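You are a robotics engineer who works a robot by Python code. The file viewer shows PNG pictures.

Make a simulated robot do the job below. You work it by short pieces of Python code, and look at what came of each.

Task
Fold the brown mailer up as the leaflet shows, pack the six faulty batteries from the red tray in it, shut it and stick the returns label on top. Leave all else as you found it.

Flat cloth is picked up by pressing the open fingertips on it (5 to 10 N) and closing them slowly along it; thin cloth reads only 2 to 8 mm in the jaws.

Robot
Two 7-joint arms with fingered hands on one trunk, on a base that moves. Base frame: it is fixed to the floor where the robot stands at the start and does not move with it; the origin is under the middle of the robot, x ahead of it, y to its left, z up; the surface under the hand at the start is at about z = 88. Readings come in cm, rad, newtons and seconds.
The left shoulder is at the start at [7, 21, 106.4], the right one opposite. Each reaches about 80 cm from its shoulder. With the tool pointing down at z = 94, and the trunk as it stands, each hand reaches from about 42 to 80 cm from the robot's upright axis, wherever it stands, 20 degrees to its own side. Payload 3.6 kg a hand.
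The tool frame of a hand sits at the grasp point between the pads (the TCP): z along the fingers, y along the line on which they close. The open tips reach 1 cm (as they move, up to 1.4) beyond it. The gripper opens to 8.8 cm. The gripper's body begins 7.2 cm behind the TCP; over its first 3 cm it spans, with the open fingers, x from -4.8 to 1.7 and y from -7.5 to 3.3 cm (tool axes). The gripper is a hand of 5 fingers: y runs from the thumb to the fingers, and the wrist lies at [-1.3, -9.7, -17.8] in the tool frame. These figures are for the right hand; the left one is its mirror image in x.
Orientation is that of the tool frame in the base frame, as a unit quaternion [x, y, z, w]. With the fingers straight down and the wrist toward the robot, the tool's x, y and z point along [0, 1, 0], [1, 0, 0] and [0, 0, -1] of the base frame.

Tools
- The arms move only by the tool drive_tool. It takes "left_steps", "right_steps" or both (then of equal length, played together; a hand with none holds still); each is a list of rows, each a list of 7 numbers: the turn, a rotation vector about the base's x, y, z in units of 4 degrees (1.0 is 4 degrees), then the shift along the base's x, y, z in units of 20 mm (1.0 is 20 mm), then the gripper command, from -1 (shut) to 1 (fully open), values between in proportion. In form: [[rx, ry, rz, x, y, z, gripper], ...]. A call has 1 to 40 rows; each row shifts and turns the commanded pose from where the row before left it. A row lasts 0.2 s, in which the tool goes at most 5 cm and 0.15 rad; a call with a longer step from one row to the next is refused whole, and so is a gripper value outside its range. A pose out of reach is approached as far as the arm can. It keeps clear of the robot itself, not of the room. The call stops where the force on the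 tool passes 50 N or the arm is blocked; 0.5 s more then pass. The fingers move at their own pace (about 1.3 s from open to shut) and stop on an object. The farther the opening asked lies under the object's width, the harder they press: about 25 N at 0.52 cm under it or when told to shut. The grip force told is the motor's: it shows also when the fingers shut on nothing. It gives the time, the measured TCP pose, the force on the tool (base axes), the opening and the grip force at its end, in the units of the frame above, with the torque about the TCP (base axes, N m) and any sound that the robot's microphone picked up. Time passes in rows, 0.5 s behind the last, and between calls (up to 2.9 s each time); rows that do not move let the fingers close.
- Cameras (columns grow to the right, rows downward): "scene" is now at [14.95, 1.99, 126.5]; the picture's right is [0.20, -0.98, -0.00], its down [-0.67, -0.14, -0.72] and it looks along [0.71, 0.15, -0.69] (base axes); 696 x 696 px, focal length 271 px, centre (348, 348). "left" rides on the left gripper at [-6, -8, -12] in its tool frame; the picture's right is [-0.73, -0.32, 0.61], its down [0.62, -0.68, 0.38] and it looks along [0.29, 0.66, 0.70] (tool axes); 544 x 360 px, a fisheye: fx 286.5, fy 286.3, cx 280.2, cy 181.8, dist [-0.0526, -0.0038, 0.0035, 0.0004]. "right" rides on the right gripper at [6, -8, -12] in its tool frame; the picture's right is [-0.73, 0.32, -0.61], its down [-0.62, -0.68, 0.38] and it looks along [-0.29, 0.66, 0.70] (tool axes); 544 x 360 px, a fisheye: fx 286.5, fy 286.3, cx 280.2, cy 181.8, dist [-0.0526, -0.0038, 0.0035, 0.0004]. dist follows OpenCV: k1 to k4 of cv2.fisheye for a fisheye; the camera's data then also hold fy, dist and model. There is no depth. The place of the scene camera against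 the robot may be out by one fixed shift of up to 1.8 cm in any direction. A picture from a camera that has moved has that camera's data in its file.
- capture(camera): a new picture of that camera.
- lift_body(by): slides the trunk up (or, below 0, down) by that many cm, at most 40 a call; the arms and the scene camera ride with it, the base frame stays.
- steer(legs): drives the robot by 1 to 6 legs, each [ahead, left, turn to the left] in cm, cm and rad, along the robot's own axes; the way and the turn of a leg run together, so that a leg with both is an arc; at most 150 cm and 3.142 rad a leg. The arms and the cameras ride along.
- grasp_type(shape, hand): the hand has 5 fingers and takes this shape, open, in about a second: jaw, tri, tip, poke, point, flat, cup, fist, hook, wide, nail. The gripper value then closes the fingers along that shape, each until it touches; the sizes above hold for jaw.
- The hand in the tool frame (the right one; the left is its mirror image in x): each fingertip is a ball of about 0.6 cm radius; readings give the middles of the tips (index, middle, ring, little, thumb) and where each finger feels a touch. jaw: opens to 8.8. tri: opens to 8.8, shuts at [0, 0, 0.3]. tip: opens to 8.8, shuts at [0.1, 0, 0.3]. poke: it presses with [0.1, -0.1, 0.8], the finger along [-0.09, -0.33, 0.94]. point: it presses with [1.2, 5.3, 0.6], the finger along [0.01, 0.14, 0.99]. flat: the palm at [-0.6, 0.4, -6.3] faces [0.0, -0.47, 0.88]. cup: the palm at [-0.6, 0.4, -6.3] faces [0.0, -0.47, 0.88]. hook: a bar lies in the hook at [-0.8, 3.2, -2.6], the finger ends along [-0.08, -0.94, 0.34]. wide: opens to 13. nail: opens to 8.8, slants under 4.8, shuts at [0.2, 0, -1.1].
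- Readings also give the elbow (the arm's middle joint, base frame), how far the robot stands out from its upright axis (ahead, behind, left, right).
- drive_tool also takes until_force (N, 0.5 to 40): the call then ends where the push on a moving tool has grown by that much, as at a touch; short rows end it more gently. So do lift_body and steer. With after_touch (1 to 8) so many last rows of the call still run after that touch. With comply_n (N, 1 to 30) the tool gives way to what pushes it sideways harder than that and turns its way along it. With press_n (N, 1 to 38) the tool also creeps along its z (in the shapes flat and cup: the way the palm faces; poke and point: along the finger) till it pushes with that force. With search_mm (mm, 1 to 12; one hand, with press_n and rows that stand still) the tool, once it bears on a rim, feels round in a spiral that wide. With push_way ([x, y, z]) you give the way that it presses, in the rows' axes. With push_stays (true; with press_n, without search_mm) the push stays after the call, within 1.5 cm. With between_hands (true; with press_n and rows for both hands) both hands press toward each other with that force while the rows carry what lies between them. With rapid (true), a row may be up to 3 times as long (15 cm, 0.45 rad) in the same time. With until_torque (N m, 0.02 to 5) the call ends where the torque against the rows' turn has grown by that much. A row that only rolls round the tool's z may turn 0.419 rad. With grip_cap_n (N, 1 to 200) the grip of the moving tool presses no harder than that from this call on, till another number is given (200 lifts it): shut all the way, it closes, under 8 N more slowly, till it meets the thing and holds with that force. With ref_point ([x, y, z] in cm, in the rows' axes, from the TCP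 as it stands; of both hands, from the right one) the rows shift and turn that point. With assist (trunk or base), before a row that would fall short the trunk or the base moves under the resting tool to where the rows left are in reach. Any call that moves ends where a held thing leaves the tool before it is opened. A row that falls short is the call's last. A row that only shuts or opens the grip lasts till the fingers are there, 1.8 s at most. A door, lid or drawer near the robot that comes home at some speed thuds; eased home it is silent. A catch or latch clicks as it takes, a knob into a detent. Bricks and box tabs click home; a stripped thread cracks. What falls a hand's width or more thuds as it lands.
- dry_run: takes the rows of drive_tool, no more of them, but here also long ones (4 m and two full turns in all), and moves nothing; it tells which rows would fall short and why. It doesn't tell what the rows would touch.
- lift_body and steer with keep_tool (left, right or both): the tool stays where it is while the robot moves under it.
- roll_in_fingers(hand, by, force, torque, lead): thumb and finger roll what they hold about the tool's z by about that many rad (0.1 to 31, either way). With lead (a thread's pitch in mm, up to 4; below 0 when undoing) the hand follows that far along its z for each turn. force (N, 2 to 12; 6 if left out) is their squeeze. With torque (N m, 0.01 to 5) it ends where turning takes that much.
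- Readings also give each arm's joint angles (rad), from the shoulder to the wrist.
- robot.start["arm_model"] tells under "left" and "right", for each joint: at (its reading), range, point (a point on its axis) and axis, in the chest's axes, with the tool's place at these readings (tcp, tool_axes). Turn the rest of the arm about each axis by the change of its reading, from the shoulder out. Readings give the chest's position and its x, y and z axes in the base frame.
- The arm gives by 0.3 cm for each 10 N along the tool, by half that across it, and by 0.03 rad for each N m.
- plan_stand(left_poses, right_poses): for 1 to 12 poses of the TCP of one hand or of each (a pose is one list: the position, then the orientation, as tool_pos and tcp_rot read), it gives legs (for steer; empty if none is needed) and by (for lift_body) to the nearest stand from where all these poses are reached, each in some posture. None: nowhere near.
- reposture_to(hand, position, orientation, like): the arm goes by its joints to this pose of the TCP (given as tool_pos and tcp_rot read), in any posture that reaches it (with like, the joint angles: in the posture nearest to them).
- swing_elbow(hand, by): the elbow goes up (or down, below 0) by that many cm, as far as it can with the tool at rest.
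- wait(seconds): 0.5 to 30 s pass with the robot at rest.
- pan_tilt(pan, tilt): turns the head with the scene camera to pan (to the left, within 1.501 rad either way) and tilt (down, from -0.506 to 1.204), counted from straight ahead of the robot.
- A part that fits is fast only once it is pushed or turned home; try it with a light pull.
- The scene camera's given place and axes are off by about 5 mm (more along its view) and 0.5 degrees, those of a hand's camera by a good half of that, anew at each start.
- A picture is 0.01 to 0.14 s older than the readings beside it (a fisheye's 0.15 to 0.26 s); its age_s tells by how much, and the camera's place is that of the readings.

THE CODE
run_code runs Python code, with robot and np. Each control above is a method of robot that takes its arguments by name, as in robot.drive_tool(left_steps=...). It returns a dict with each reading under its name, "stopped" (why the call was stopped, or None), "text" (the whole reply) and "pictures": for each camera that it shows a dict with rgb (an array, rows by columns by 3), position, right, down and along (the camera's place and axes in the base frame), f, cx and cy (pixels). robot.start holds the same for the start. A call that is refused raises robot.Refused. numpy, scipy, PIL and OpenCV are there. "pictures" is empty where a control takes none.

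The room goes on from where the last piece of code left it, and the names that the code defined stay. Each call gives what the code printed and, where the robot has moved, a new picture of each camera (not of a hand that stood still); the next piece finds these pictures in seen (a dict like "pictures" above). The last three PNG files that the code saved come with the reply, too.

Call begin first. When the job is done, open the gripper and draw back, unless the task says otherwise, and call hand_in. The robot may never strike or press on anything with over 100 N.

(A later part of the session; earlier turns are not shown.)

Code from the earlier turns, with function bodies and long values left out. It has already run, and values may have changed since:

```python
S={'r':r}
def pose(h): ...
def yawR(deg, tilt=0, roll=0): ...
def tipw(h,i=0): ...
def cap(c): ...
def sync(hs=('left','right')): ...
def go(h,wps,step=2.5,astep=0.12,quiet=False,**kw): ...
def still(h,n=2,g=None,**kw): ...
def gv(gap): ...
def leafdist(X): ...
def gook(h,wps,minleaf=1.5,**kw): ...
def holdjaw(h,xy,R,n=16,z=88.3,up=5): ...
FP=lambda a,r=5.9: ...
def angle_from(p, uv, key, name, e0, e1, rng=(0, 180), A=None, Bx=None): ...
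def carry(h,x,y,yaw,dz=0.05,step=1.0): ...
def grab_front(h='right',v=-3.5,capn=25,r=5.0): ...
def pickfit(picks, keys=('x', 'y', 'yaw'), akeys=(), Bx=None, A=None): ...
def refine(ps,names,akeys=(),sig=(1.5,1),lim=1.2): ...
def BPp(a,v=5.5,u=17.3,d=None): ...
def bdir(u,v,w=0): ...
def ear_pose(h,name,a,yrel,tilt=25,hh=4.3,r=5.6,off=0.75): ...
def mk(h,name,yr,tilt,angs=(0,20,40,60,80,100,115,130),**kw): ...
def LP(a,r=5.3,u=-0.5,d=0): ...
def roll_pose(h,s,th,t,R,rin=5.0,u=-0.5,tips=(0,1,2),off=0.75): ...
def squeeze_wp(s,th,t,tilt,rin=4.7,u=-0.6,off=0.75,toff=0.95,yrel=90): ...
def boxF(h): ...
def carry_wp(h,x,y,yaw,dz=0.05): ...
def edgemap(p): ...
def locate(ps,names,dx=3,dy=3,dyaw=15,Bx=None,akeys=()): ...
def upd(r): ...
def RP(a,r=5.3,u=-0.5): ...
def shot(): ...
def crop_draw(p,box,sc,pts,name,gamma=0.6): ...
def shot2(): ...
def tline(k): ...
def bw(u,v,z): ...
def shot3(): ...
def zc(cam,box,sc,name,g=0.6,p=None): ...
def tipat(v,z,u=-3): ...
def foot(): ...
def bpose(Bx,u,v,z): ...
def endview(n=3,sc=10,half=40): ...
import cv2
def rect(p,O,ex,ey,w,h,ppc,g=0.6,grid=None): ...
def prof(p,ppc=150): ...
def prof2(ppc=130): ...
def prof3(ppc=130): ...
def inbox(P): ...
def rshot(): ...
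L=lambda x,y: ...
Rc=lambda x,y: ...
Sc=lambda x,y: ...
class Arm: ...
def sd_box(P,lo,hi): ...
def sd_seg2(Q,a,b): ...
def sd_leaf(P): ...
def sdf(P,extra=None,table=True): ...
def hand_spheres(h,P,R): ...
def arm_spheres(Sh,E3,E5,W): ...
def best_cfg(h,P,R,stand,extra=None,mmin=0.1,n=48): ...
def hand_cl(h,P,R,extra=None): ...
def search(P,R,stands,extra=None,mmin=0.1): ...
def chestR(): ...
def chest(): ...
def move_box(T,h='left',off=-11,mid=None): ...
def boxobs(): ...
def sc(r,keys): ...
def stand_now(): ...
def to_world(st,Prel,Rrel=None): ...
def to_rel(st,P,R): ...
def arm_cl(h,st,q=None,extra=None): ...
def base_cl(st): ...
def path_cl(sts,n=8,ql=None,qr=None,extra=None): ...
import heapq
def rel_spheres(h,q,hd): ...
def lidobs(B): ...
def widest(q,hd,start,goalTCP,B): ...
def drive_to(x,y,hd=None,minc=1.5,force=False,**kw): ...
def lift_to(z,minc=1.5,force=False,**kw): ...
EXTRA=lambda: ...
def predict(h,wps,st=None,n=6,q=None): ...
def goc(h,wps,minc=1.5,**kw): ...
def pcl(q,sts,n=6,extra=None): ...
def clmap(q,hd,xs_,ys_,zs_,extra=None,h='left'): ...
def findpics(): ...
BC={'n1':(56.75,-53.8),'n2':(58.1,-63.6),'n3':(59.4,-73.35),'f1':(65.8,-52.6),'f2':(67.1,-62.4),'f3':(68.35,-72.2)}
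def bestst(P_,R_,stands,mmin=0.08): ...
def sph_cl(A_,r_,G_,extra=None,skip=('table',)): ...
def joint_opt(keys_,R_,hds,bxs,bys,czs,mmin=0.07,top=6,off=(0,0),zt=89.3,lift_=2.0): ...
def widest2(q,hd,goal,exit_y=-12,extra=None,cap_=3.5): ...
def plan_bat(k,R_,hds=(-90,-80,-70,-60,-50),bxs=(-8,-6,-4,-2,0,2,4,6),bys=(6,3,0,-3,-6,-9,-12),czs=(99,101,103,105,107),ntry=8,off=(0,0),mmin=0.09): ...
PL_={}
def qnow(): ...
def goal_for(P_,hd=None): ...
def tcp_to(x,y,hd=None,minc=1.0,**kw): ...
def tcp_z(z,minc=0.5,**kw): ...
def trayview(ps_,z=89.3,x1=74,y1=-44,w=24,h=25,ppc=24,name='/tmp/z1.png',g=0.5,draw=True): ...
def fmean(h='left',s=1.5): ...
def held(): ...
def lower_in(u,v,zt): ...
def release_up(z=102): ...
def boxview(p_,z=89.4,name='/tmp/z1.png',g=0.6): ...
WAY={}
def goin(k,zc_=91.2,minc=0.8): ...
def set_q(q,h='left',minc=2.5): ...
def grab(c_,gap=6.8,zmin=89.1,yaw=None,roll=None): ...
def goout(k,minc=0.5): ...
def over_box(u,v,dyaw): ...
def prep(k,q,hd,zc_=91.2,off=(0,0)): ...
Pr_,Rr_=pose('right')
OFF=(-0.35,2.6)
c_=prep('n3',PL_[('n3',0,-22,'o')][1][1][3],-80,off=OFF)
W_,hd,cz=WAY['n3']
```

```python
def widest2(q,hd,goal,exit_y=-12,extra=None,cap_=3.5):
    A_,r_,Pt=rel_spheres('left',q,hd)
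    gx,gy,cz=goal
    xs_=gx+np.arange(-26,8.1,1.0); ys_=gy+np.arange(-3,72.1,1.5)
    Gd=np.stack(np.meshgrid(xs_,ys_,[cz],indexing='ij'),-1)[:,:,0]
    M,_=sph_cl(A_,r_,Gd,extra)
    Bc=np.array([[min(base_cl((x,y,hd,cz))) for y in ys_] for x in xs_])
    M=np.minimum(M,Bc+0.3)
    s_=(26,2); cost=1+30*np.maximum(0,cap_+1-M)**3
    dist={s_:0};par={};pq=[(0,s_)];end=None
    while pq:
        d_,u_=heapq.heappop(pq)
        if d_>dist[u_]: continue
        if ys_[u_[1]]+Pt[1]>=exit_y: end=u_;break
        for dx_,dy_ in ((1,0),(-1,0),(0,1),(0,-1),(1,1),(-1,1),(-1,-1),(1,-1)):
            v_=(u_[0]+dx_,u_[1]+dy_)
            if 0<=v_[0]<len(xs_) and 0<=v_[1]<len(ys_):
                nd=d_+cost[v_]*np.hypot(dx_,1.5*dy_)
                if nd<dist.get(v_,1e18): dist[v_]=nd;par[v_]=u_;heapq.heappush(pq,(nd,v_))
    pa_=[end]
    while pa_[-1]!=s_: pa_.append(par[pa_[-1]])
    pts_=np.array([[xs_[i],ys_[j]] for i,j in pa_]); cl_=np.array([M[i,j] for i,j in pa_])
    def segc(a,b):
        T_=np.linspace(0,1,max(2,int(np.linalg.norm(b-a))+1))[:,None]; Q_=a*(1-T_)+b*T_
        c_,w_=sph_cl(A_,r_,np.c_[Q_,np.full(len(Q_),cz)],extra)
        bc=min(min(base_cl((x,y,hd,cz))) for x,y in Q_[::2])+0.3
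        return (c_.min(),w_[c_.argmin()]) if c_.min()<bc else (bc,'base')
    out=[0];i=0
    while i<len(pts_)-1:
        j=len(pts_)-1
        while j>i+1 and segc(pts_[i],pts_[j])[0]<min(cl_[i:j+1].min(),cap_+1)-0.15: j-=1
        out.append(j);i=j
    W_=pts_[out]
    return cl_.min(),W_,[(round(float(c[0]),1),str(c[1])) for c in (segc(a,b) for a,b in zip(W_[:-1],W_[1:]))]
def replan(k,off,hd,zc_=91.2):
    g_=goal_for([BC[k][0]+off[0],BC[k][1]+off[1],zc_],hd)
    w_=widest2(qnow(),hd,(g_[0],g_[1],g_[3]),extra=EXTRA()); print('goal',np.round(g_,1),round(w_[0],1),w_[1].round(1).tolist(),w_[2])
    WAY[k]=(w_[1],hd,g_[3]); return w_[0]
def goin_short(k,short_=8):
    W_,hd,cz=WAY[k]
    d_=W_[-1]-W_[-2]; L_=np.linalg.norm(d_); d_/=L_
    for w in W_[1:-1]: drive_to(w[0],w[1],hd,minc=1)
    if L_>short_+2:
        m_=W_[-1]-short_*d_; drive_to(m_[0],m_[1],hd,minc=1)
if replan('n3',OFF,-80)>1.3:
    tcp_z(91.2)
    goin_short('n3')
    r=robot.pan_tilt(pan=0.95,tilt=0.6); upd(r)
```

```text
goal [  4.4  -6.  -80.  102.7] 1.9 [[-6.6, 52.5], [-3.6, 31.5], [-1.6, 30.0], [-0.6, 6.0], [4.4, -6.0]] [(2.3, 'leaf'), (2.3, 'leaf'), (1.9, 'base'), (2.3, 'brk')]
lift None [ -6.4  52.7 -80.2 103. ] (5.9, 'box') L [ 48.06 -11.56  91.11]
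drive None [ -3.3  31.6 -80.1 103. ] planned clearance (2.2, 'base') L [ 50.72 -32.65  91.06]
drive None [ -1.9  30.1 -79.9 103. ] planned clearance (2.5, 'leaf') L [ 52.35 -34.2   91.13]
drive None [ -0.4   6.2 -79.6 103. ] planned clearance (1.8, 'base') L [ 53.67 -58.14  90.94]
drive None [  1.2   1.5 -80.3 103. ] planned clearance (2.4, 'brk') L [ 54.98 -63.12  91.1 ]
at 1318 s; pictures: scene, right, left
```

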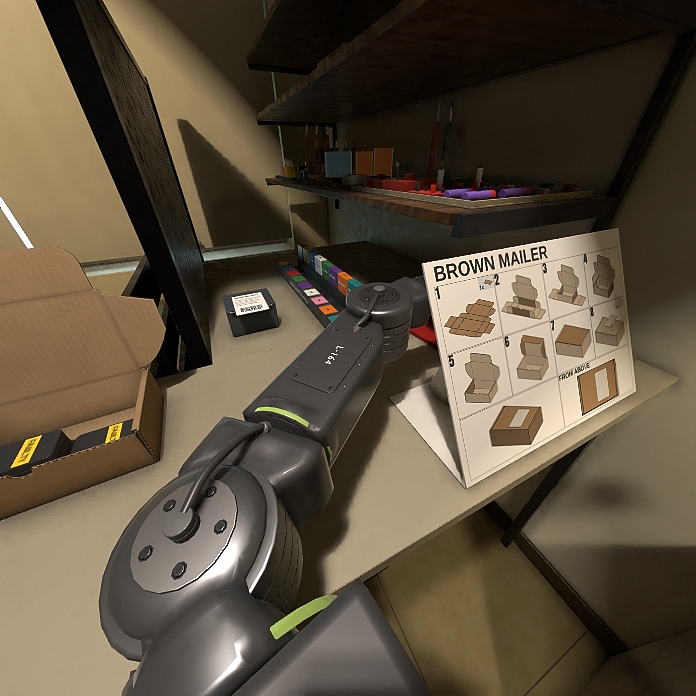

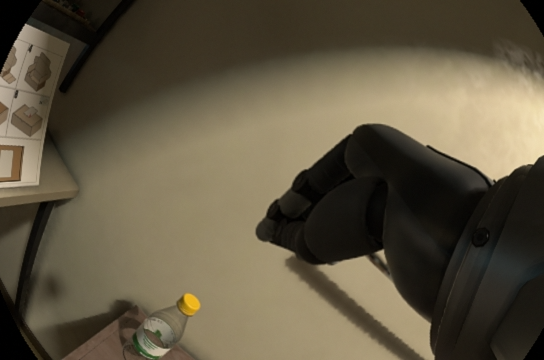

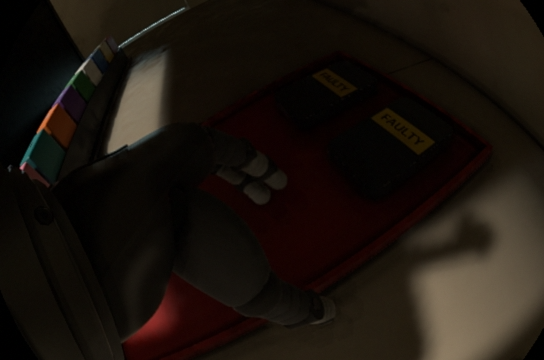

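```python
pLabS2=cap('scene')
tcp_to(BC['n3'][0]+OFF[0],BC['n3'][1]+OFF[1],-80,until_force=6)
pl=cap('left'); trayview([pl],z=89.55,ppc=26,x1=76,y1=-56,w=26,h=26)
print([np.round(tipw('left',i),2) for i in (0,1,4)],arm_cl('left',stand_now(),None,EXTRA()))
```

```text
drive None [  4.8  -5.9 -80.2 103. ] planned clearance (2.5, 'brk') L [ 58.58 -70.46  91.03]
[array([ 62.73, -71.28,  90.99]), array([ 62.66, -70.  ,  90.56]), array([ 54.31, -70.56,  90.83])] (2.7, 'brk')
at 1320 s; pictures: scene, right, left, z1.png
```

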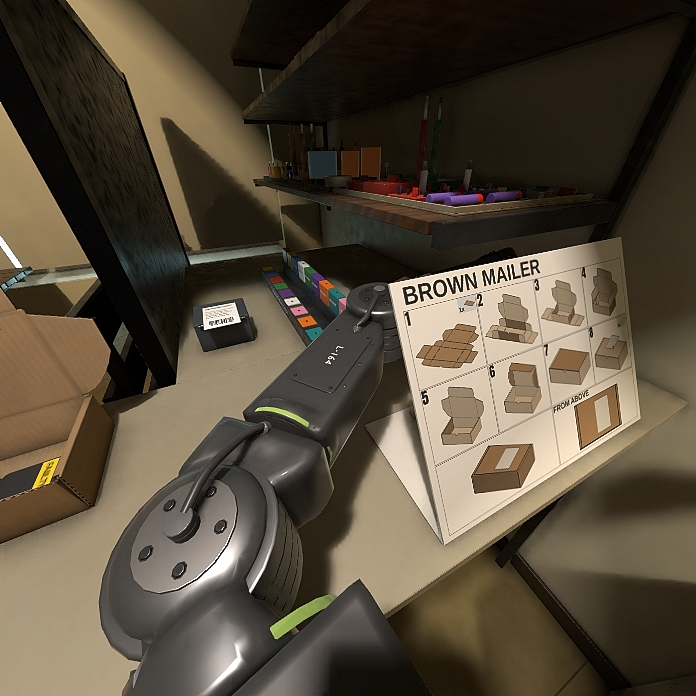

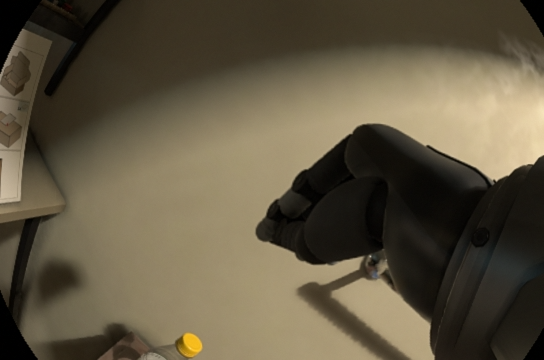

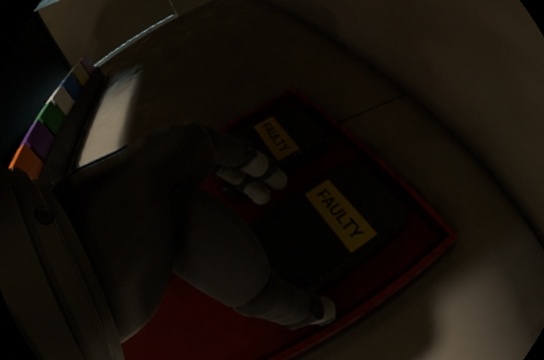

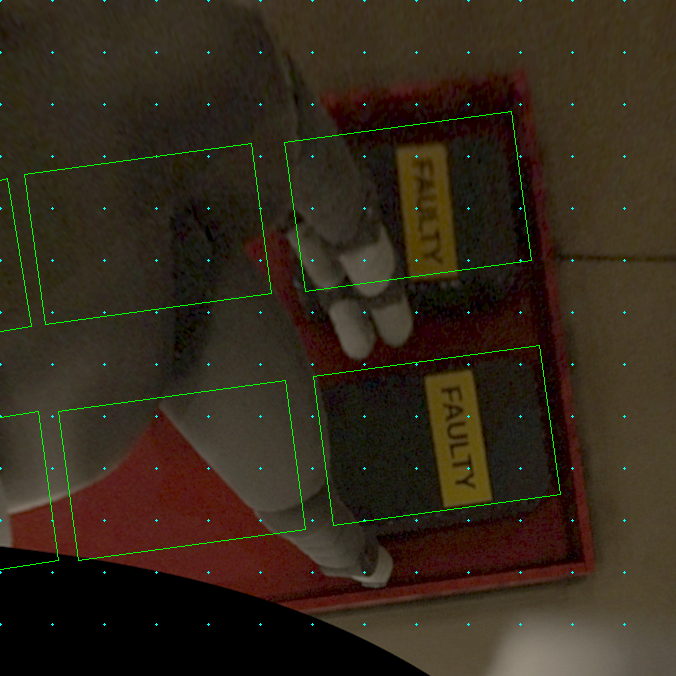

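```python
for dx_,dy_ in ((0.4,-1),(0.4,-2)):
    s_=stand_now(); s2_=(s_[0]+dx_,s_[1]+dy_,s_[2],s_[3])
    print(s2_,arm_cl('left',s2_,None,EXTRA()),arm_cl('left',(s2_[0],s2_[1],s2_[2],s2_[3]+0.6),None,EXTRA()),base_cl(s2_),arm_cl('right',s2_,None,EXTRA()))
P_,R_=pose('left')
print(predict('left',[(np.array([59.0,-72.3,P_[2]]),R_,0),(np.array([59.0,-72.3,89.7]),R_,0)]))
```

```text
(5.19, -6.92, np.float64(-80.15679553880217), 103.03) (2.3, 'leaf') (2.1, 'leaf') (5.8, 2.3) (19.5, 'glasses')
(5.19, -7.92, np.float64(-80.15679553880217), 103.03) (1.6, 'leaf') (1.4, 'leaf') (6.8, 2.3) (18.8, 'glasses')
[((-99, 'reach'), 0.12, [41.0, -36.0, 105.0]), ((-99, 'reach'), 9.0, [41.0, -36.0, 105.0])]
at 1320 s; pictures: none, as the robot has not moved
```

```python
tcp_to(58.95,-72.2,None,until_force=6)
P_=pose('left')[0]; print(arm_cl('left',stand_now(),None,EXTRA()))
if abs(P_[0]-58.95)<0.6 and abs(P_[1]+72.3)<0.7:
    ok_=grab((58.95,float(np.clip(-72.4,P_[1]-0.2,P_[1]+0.4))))
    print(arm_cl('left',stand_now(),None,EXTRA()))
```

```text
drive None [  5.2  -7.8 -80.3 103. ] planned clearance (1.8, 'leaf') L [ 58.88 -72.17  91.05]
(1.6, 'leaf')
  L [ 58.84 -72.37  91.03] err [-0.11  0.   -0.02] 0.00 F [-0.1, 0.0, -0.5] gap 6.82 gf 0.0 mg 0.11 
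  L [ 58.88 -72.35  91.07] err [-0.07  0.02  0.02] 0.00 F [-0.3, -0.1, 0.1] gap 6.82 gf 0.0 mg 0.11 
[array([ 62.81, -73.1 ,  91.07]), array([ 62.84, -71.85,  90.52]), array([ 54.77, -72.42,  90.83])]
  EXTRA {'stopped in row 8 (left hand)': "the force on the tool changed by as much as was asked; the commanded pose now lies on the row's line, as far along as the tool got"}
STOPPED: stopped in row 8 (left hand): the force on the tool changed by as much as was asked; the commanded pose now lies on the row's line, as far along as the tool got
  L [ 59.06 -72.38  89.66] err [0. 0. 0.] 0.00 F [0.3, 0.0, 1.1] gap 6.81 gf 0.1 mg 0.13 ('touch', [None, [1.11, 4.16, 1.06], None, None, None])
[ 59.06 -72.38  89.66] [array([ 62.99, -73.13,  89.66]), array([ 63.02, -71.88,  89.12]), array([ 54.95, -72.45,  89.41])]
  L [ 59.08 -72.38  89.65] err [ 0.02  0.   -0.01] 0.00 F [0.1, 0.1, 0.7] gap 5.03 gf 13.9 mg 0.13 ('touch', [[-0.73, 2.88, 0.4], [0.76, 2.8, 0.3], None, None, [0.06, -2.75, 0.29]])
None [ 58.97 -72.32  91.36]
(array([ 0.3,  0.1, -1. ]), array([0.01, 0.01, 0.03])) 4.74
(1.0, 'leaf')
at 1331 s; pictures: scene, right, left, z2.png
```

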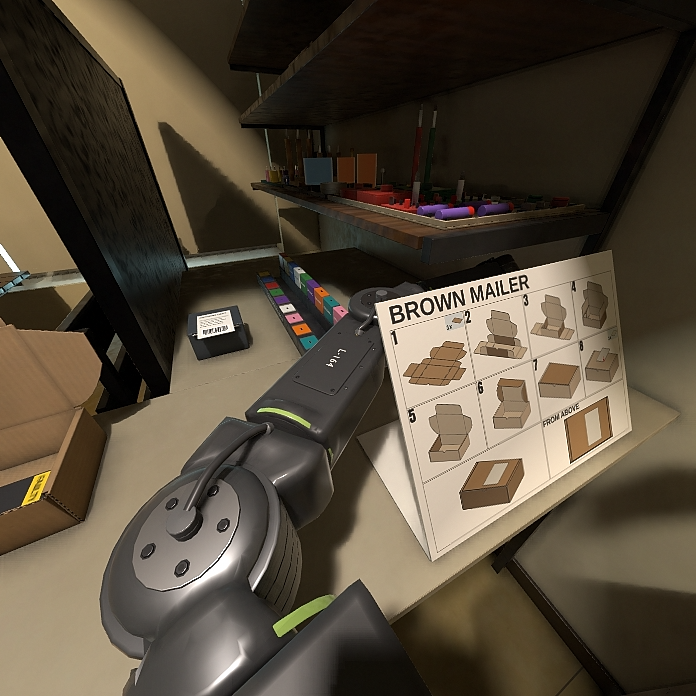

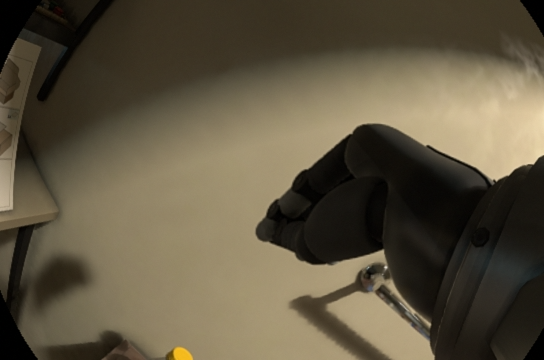

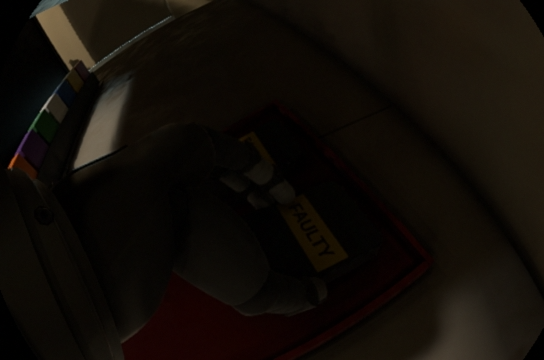

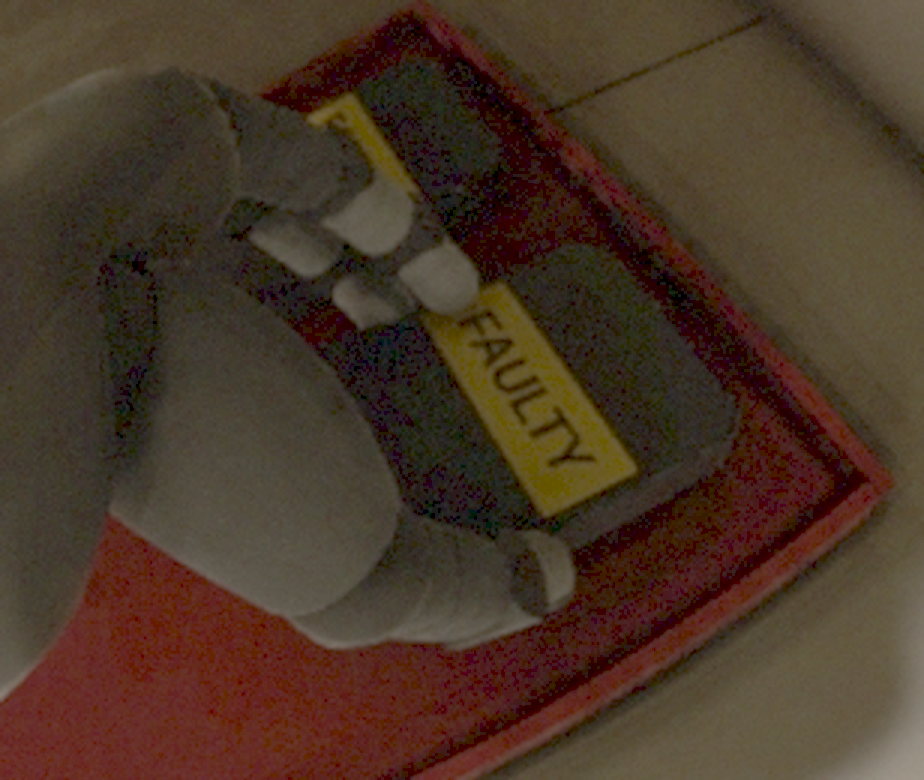

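```python
print(tline('left_fingertips')); 
drive_to(1.0,5.0,None,minc=0.5,until_force=6)
print(held(),tline('left_fingertips'),[l for l in S['r']['text'].splitlines() if 'touch' in l])
P_,R_=pose('left'); 
print(predict('left',[(np.array([57.6,P_[1],P_[2]]),yawR(4,0,-16),0)]))
pl=cap('left'); zc('left',(136,100,444,360),3,'/tmp/z2.png',p=pl,g=0.4)
```

```text
left_fingertips: [[-0.67, 2.9, 0.34], [0.77, 3.15, 0.38], [2.12, -0.43, -5.45], [3.09, -0.5, -5.91], [0.04, -3.13, 0.37]]
drive None [  1.5   5.2 -80.2 104.6] planned clearance (1.6, 'leaf') L [ 54.82 -59.51  91.46]
4.73 left_fingertips: [[-0.82, 2.82, 0.4], [0.77, 3.15, 0.38], [2.12, -0.43, -5.45], [3.09, -0.5, -5.91], [0.12, -3.0, 0.33]] ['left_touch: [[-0.68, 2.95, 0.92], [0.7, 2.91, 0.45], -, -, [0.14, -2.71, 0.39]]']
[((-99, 'reach'), 0.13, [39.0, -24.0, 106.0])]
at 1334 s; pictures: scene, right, left, z2.png
```

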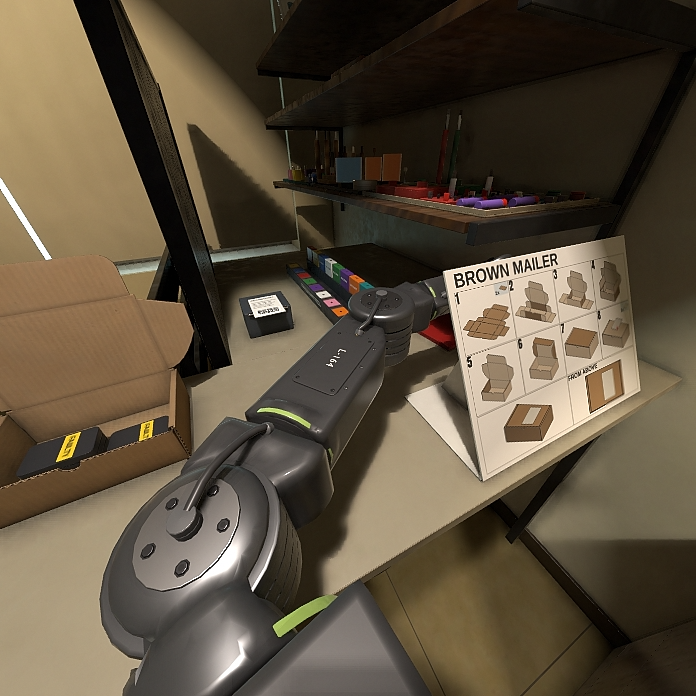

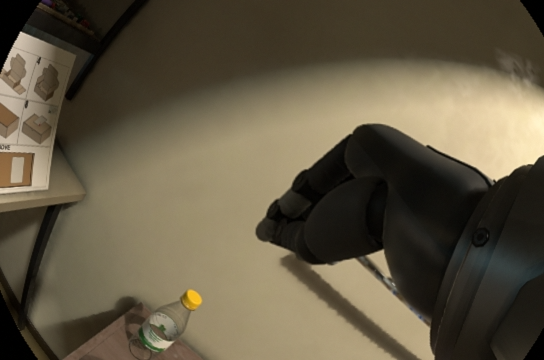

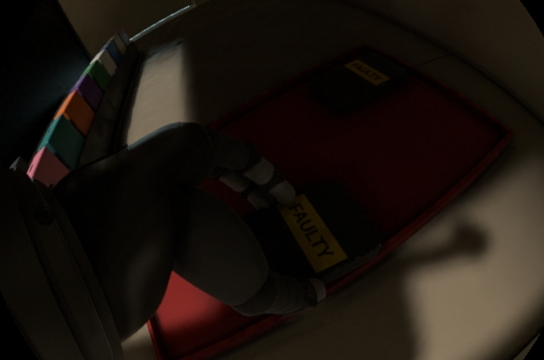

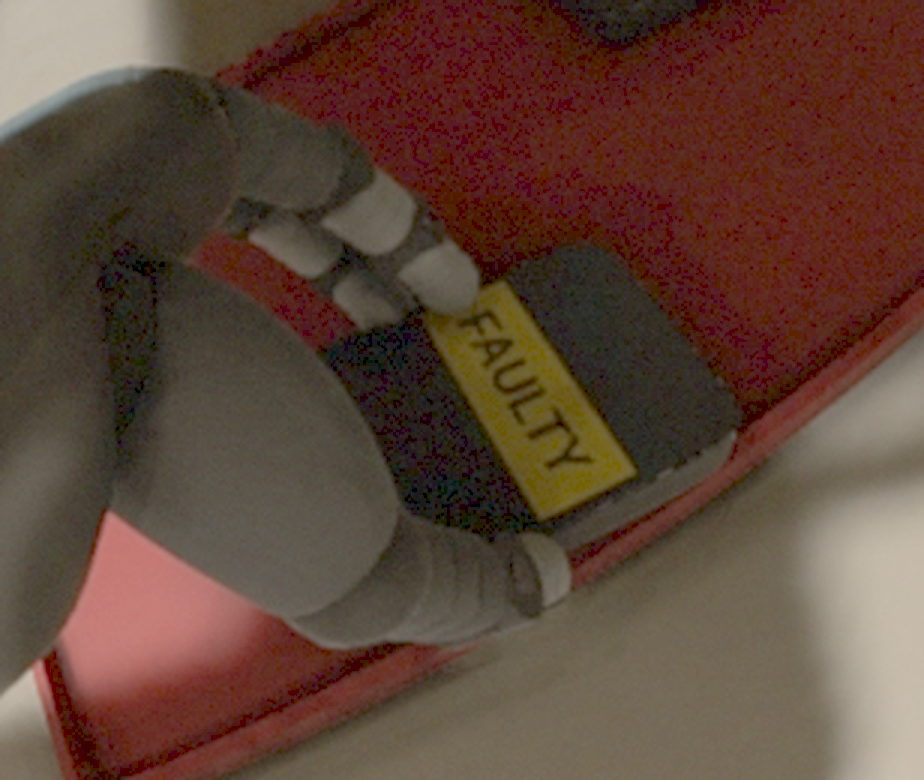

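```python
drive_to(-0.8,7.0,None,minc=0.5,until_force=6); print(held())
drive_to(-2.0,30.0,None,minc=0.5); print(held())
drive_to(-3.8,32,None,minc=0.5); print(held())
drive_to(-5,56,None,minc=0.5); print(held())
r=robot.pan_tilt(pan=0.5,tilt=0.65); upd(r)
P_,R_=pose('left')
go('left',[(np.array([P_[0],P_[1],88.6]),R_,-1)],step=0.25,until_force=3)
pl=cap('left'); zc('left',(136,100,444,360),3,'/tmp/z2.png',p=pl,g=0.6)
```

```text
drive None [ -1.2   7.3 -80.3 104.6] planned clearance (2.1, 'base') L [ 52.58 -57.83  91.54]
4.77
drive None [ -2.   29.7 -80.3 104.7] planned clearance (1.4, 'leaf') L [ 51.84 -34.87  91.5 ]
4.74
drive None [ -3.9  32.2 -80.2 104.6] planned clearance (1.7, 'leaf') L [ 50.08 -32.51  91.42]
4.73
drive None [ -5.4  55.8 -80.2 104.7] planned clearance (2.3, 'base') L [48.81 -8.94 91.34]
4.73
  EXTRA {'stopped in row 10 (left hand)': "the force on the tool changed by as much as was asked; the commanded pose now lies on the row's line, as far along as the tool got"}
STOPPED: stopped in row 10 (left hand): the force on the tool changed by as much as was asked; the commanded pose now lies on the row's line, as far along as the tool got
  L [48.98 -8.95 89.64] err [0. 0. 0.] 0.00 F [-0.5, -0.7, 0.8] gap 4.8 gf 13.8 mg 0.15 ('touch', [[-0.8, 2.97, 0.88], [0.68, 2.91, 0.29], None, None, [-0.12, -2.67, 0.33]])
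at 1346 s; pictures: scene, right, left, z2.png
```

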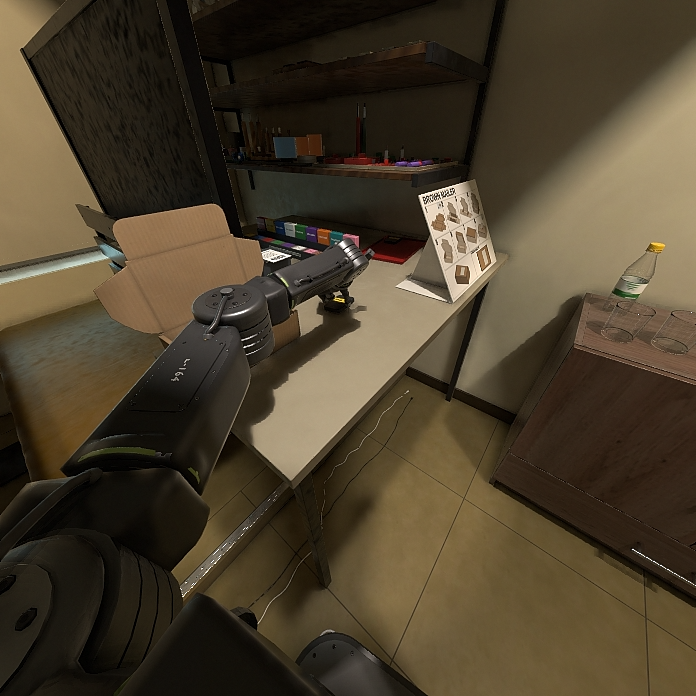

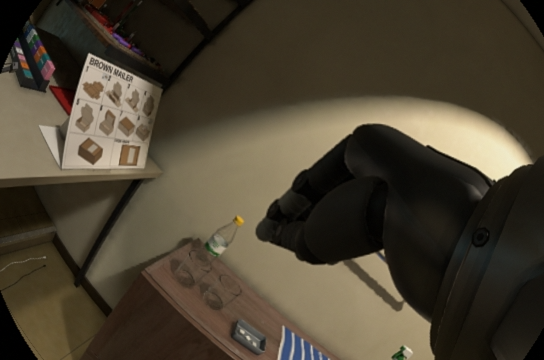

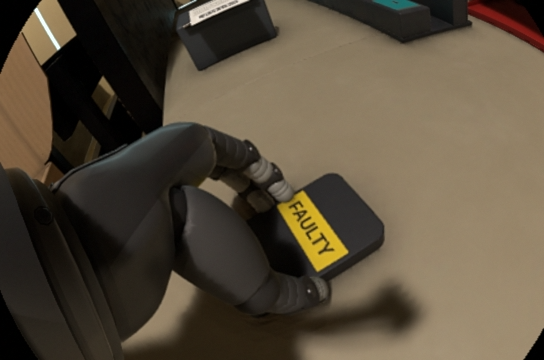

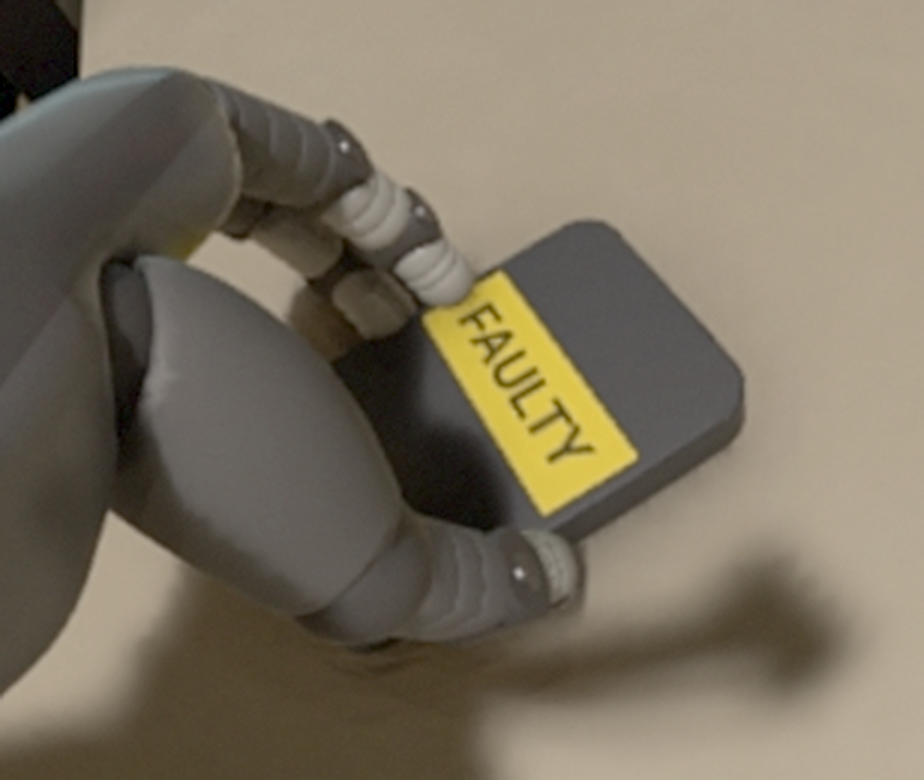

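```python
still('left',5,gv(7.2))
r=robot.lift_body(by=3); upd(r); sync()
def sticker(p_,z,near,rad=5):
    # yellow sticker centre and direction on plane z
    ppc=20; O=np.array([near[0]+rad,near[1]+rad,z])
    im_=rect(p_,O,np.array([0,-1,0.]),np.array([-1,0,0.]),2*rad,2*rad,ppc,1.0).astype(float)
    yl=(im_[...,0]+im_[...,1])/2-im_[...,2]; m_=((yl>0.5*np.percentile(yl,98))&(im_[...,1]>0.6*im_[...,0])).astype(np.uint8)
    m_=cv2.morphologyEx(m_,cv2.MORPH_CLOSE,np.ones((9,9)))
    cs,_=cv2.findContours(m_,cv2.RETR_EXTERNAL,cv2.CHAIN_APPROX_NONE); c_=max(cs,key=cv2.contourArea)
    (cx_,cy_),(w_,h_),a_=cv2.minAreaRect(c_)
    if w_>h_: w_,h_,a_=h_,w_,a_-90
    a_=(a_+90)%180-90
    return np.array([O[0]-cy_/ppc,O[1]-cx_/ppc]),-a_,(w_/ppc,h_/ppc)
pl=cap('left'); c_,a_,sz=sticker(pl,89.15,pose('left')[0][:2]+[0,-1]); print(c_,a_,sz)
C5=c_+1.05*np.array([-np.sin(np.radians(a_)),np.cos(np.radians(a_))]); print(C5)
for ro_ in (-12,-15,-17):
    for dz_ in (0,-3):
        print(ro_,dz_,predict('left',[(np.array([*C5,pose('left')[0][2]+dz_]),yawR(a_-2,0,ro_),0)]))
```

```text
L [49.   -8.92 89.63] err [ 0.02  0.03 -0.01] 0.01 F [0.5, 0.2, -0.3] gap 7.43 gf 0.1 mg 0.14 
[ 49.17 -10.32] 6.76617431640625 (1.8842422485351562, 5.1612590789794925)
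[49.05 -9.28]
-12 0 [((-99, 'reach'), 0.13, [30.0, 25.0, 109.0])]
-12 -3 [((-99, 'reach'), 0.14, [30.0, 25.0, 108.0])]
-15 0 [((-99, 'reach'), 0.14, [32.0, 26.0, 108.0])]
-15 -3 [((-99, 'reach'), 0.15, [32.0, 26.0, 108.0])]
-17 0 [((-99, 'reach'), 0.14, [31.0, 26.0, 108.0])]
-17 -3 [((-99, 'reach'), 0.15, [31.0, 26.0, 107.0])]
at 1349 s; pictures: scene, right, left
```

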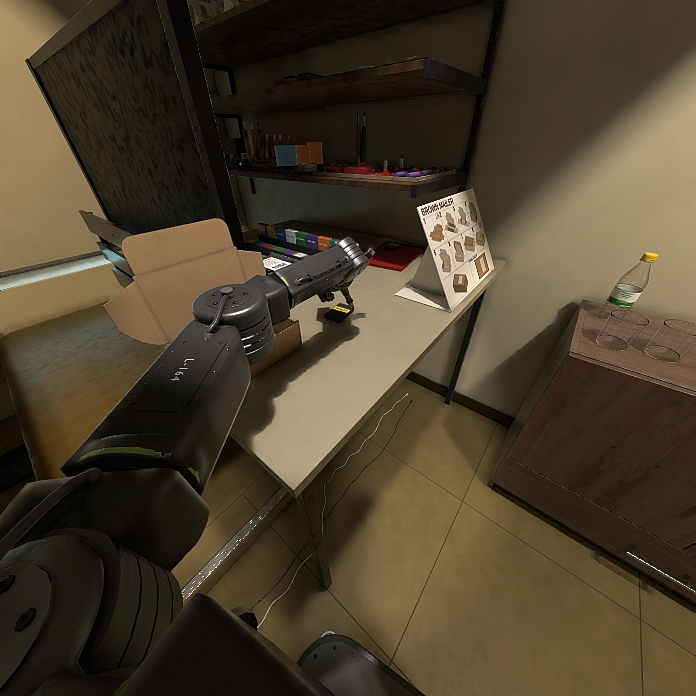

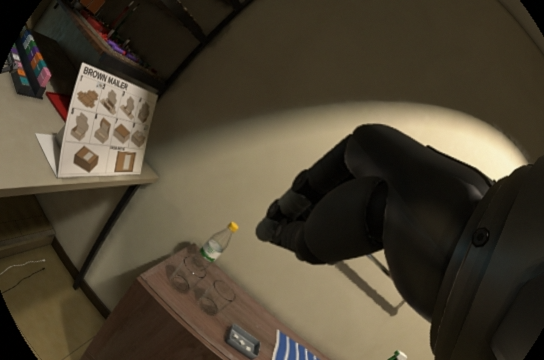

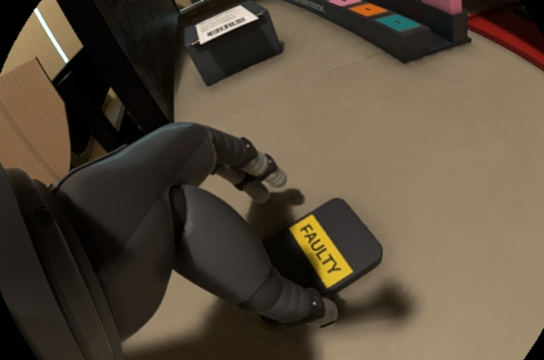

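```python
QN1=np.array([1.504,0.698,-1.407,0.724,0.805,-1.321,1.658])
def regrab(C_):
    tcp_z(104)
    s_=stand_now(); drive_to(-13,s_[1],None)
    if abs(s_[2]+80)>1: drive_to(-13,s_[1],-80)
    set_q(QN1); 
    tcp_to(C_[0],C_[1],None); tcp_z(91.4)
    print(np.degrees(np.arctan2(*pose('left')[1].as_matrix()[1::-1,1])))
    return grab(C_,gap=7.0,zmin=88.7)
ok_=regrab(C5)
print([l for l in S['r']['text'].splitlines() if 'touch' in l])
```

```text
lift None [ -5.4  55.8 -80.2 119.1] (9.2, 'box') L [ 48.82  -8.93 103.96]
drive None [-12.8  55.6 -80.1 119.2] planned clearance (10.2, 'wing') L [ 41.32  -8.85 104.06]
target [ 48.1  -3.3 102.3] cl (7.8, 'wing')
None left_joint angles: [1.504, 0.733, -1.398, 0.792, 0.799, -1.349, 1.681] [ 48.13  -3.27 102.26] (-12.8, 55.63, np.float64(-80.09949975928909), 118.99)
drive None [-11.8  49.8 -80.2 119. ] planned clearance (7.9, 'wing') L [ 49.08  -9.06 102.42]
lift None [-11.8  49.8 -80.2 107.9] (8.2, 'box') L [48.99 -9.16 91.34]
4.090979033351033
  L [49.16 -9.28 91.34] err [ 0.11 -0.    0.  ] 0.00 F [0.0, 0.5, -0.3] gap 7.06 gf 0.0 mg 0.07 
  L [49.16 -9.28 91.34] err [ 0.11 -0.    0.  ] 0.00 F [0.4, -0.6, 1.1] gap 7.01 gf 0.1 mg 0.07 
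[array([53.34, -9.82, 91.17]), array([53.17, -8.43, 90.74]), array([45.05, -9.67, 91.19])]
  EXTRA {'stopped in row 11 (left hand)': "the force on the tool changed by as much as was asked; the commanded pose now lies on the row's line, as far along as the tool got"}
STOPPED: stopped in row 11 (left hand): the force on the tool changed by as much as was asked; the commanded pose now lies on the row's line, as far along as the tool got
  L [49.12 -9.31 89.3 ] err [0. 0. 0.] 0.00 F [0.3, -0.9, 0.9] gap 7.01 gf 0.0 mg 0.10 ('touch', [None, [1.09, 4.2, 0.9], None, None, None])
[49.12 -9.31 89.3 ] [array([53.3 , -9.84, 89.14]), array([53.2 , -8.45, 88.81]), array([45.01, -9.71, 89.14])]
  L [49.14 -9.29 89.3 ] err [0.02 0.02 0.  ] 0.00 F [0.8, 0.3, 2.1] gap 5.01 gf 14.0 mg 0.10 ('touch', [[-0.8, 2.86, 0.3], [0.76, 2.94, 0.4], None, None, [0.0, -2.68, 0.29]])
None [48.99 -9.29 90.77]
(array([-0.3, -0.7, -1. ]), array([0.01, 0.04, 0.  ])) 4.85
['left_touch: [[-0.62, 2.83, 0.32], [0.69, 2.8, 0.28], -, -, [-0.03, -2.72, 0.22]]']
at 1369 s; pictures: scene, right, left, z2.png
```

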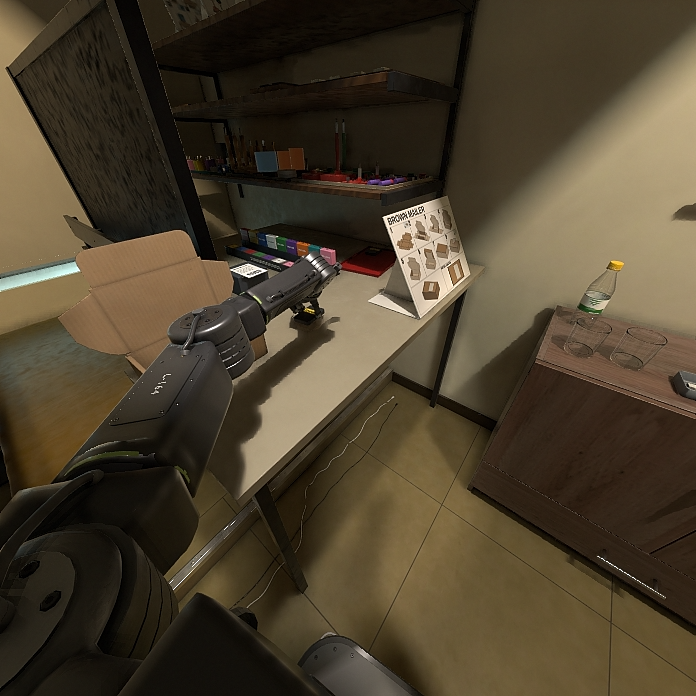

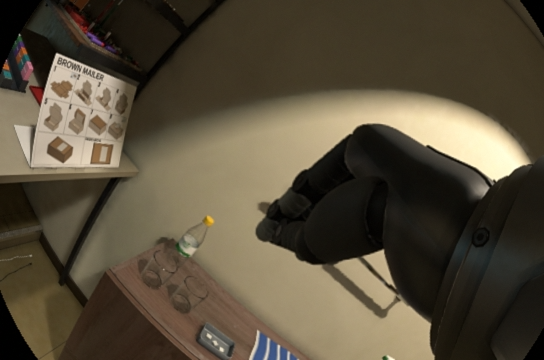

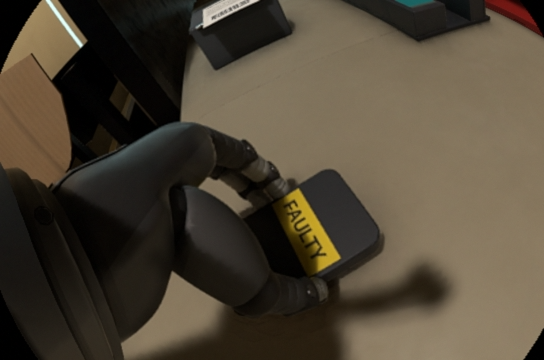

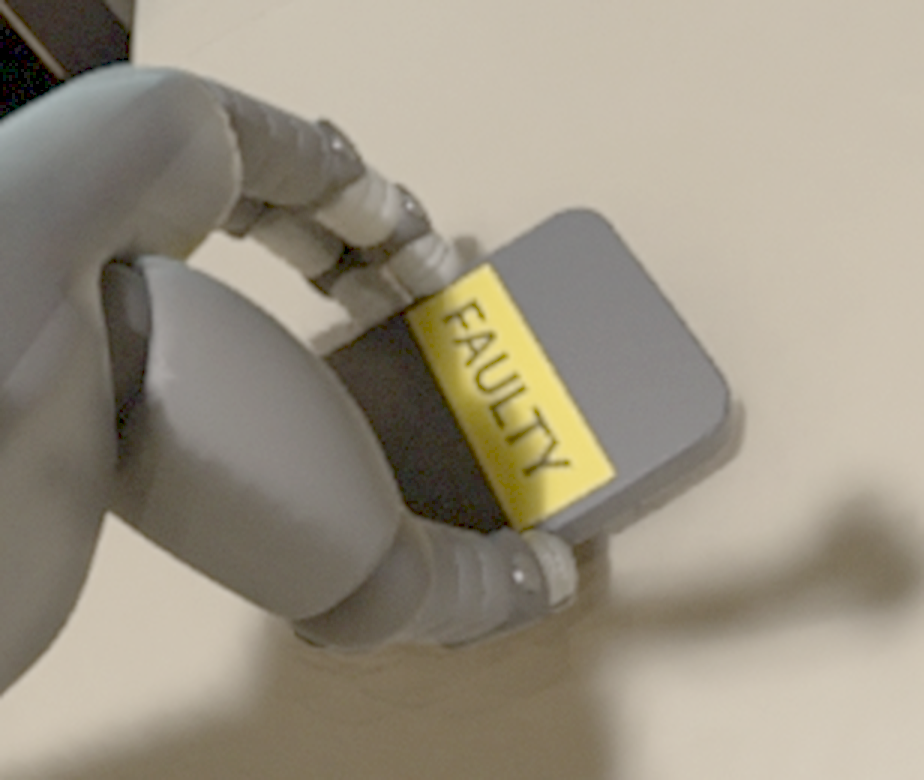

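```python
over_box(0.2,-5.0,-6)
lower_in(0.2,-5.05,90.7)
pl=cap('left'); boxview(pl,z=90.6)
```

```text
lift None [-11.8  49.8 -80.2 119.9] (9.8, 'box') L [ 49.06  -9.32 101.06]
drive None [-11.8  49.7 -86.3 120. ] planned clearance (10.3, 'leaf') L [ 42.69 -15.2  101.12]
(1.0, 'lid')
drive None [ -0.6  80.4 -86.4 120. ] planned clearance (1.0, 'lid') L [ 53.83  15.5  101.38]
4.82 [ -0.14  -4.85 101.38]
/tmp/z1.png crop (0, 0, 544, 360) scale 2
  L [ 54.08  15.17 101.19] err [-0.09 -0.13 -0.19] 0.00 F [0.9, 0.0, -0.9] gap 4.82 gf 14.0 mg 0.11 ('touch', [[-0.81, 2.86, 0.25], [0.69, 2.72, 0.31], None, None, [0.04, -2.67, 0.22]])
None [ 0.1  -5.25 92.77] left_wrist_force: [-0.3, -0.3, -1.4]
  EXTRA {'stopped in row 11 (left hand)': "the force on the tool changed by as much as was asked; the commanded pose now lies on the row's line, as far along as the tool got"}
STOPPED: stopped in row 11 (left hand): the force on the tool changed by as much as was asked; the commanded pose now lies on the row's line, as far along as the tool got
  L [54.07 15.2  90.68] err [0. 0. 0.] 0.00 F [0.7, 0.2, 1.0] gap 4.81 gf 13.6 mg 0.15 ('touch', [[-0.87, 2.88, 0.27], [0.7, 2.82, 0.31], None, None, [0.08, -2.66, 0.2]])
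[ 0.1  -5.15 90.68]
at 1384 s; pictures: scene, right, left, z1.png
```

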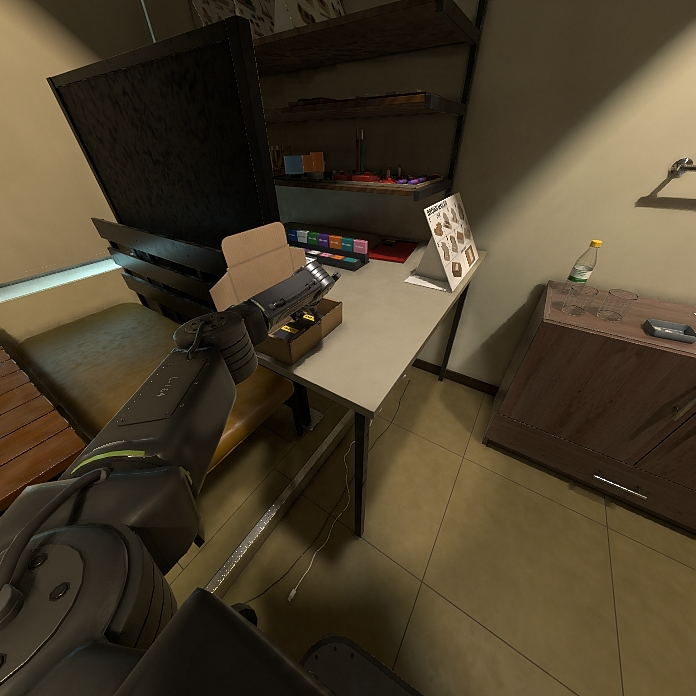

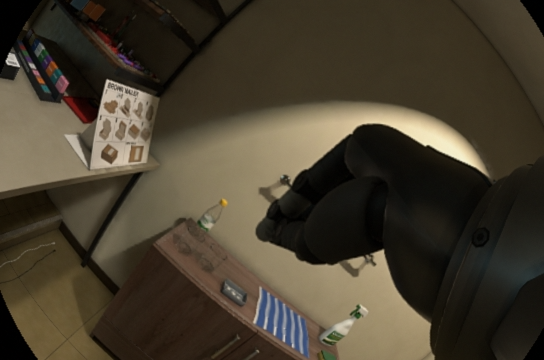

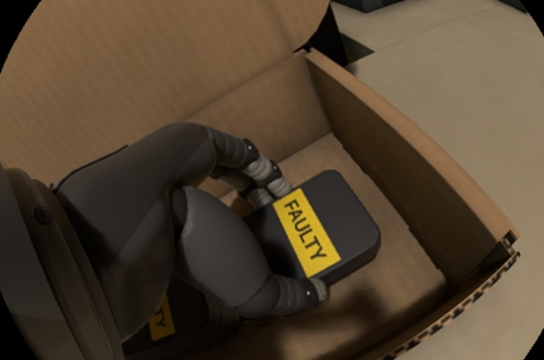

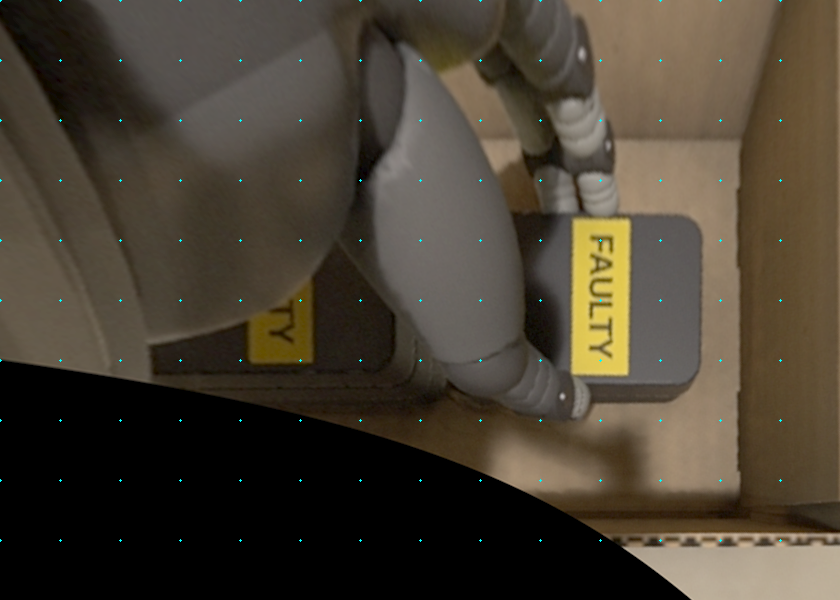

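```python
release_up()
BC['f3']=(68.15,-71.5)
OFF=(-0.2,1.5)
c_=prep('f3',PL_[('f3',0,-22,'o')][1][1][3],-90,off=OFF)
W_,hd,cz=WAY['f3']
if c_>1.3:
    drive_to(W_[0][0],W_[0][1],hd); tcp_z(91.2)
    goin_short('f3')
    r=robot.pan_tilt(pan=1.1,tilt=0.6); upd(r)
    print(arm_cl('left',stand_now(),None,EXTRA()))
```

```text
L [54.16 15.27 90.8 ] err [0.09 0.07 0.12] 0.00 F [-0.4, 0.1, 0.1] gap 6.29 gf 0.0 mg 0.15 
None [  0.16  -5.02 101.83]
drive None [ -4.9  80.9 -86.3 122.8] planned clearance (1.1, 'lid') L [ 49.99  15.19 102.04]
drive None [-23.6  61.4 -86.5 122.8] planned clearance (6.4, 'box') L [ 30.75  -3.72 101.92]
drive None [-23.8  61.3 -90.1 122.8] planned clearance (15.5, 'box') L [ 26.8   -6.94 101.94]
target [ 38.   -1.9 109.1] cl (15.4, 'box')
None left_joint angles: [1.424, 0.906, -1.08, 0.759, 0.653, -1.293, 1.522] [ 38.17  -1.91 109.16] (-23.82, 61.27, np.float64(-90.06896539456541), 122.55)
  L [ 38.16  -1.87 109.16] err [-0.01  0.04  0.  ] 0.00 F [0.7, 0.2, 0.8] gap 6.82 gf 0.1 mg 0.12 
goal [  5.9  -6.9 -90.  104.6] 2.4 [[-10.1, 51.6], [-5.1, 14.1], [1.9, -2.4], [5.9, -6.9]] [(2.4, 'brk'), (2.4, 'brk'), (2.7, 'leaf')]
drive None [-10.3  51.9 -89.5 122.6] planned clearance (10.8, 'wing') L [ 52.07 -11.32 109.17]
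lift None [-10.3  51.9 -89.5 104.6] (4.6, 'box') L [ 52.08 -11.33  91.22]
drive None [ -4.8  14.4 -90.2 104.7] planned clearance (2.1, 'rack2') L [ 56.7  -49.92  91.14]
drive None [  1.6  -2.9 -89.8 104.9] planned clearance (2.1, 'base') L [ 63.23 -67.    91.16]
(3.3, 'shelf')
at 1413 s; pictures: scene, right, left
```

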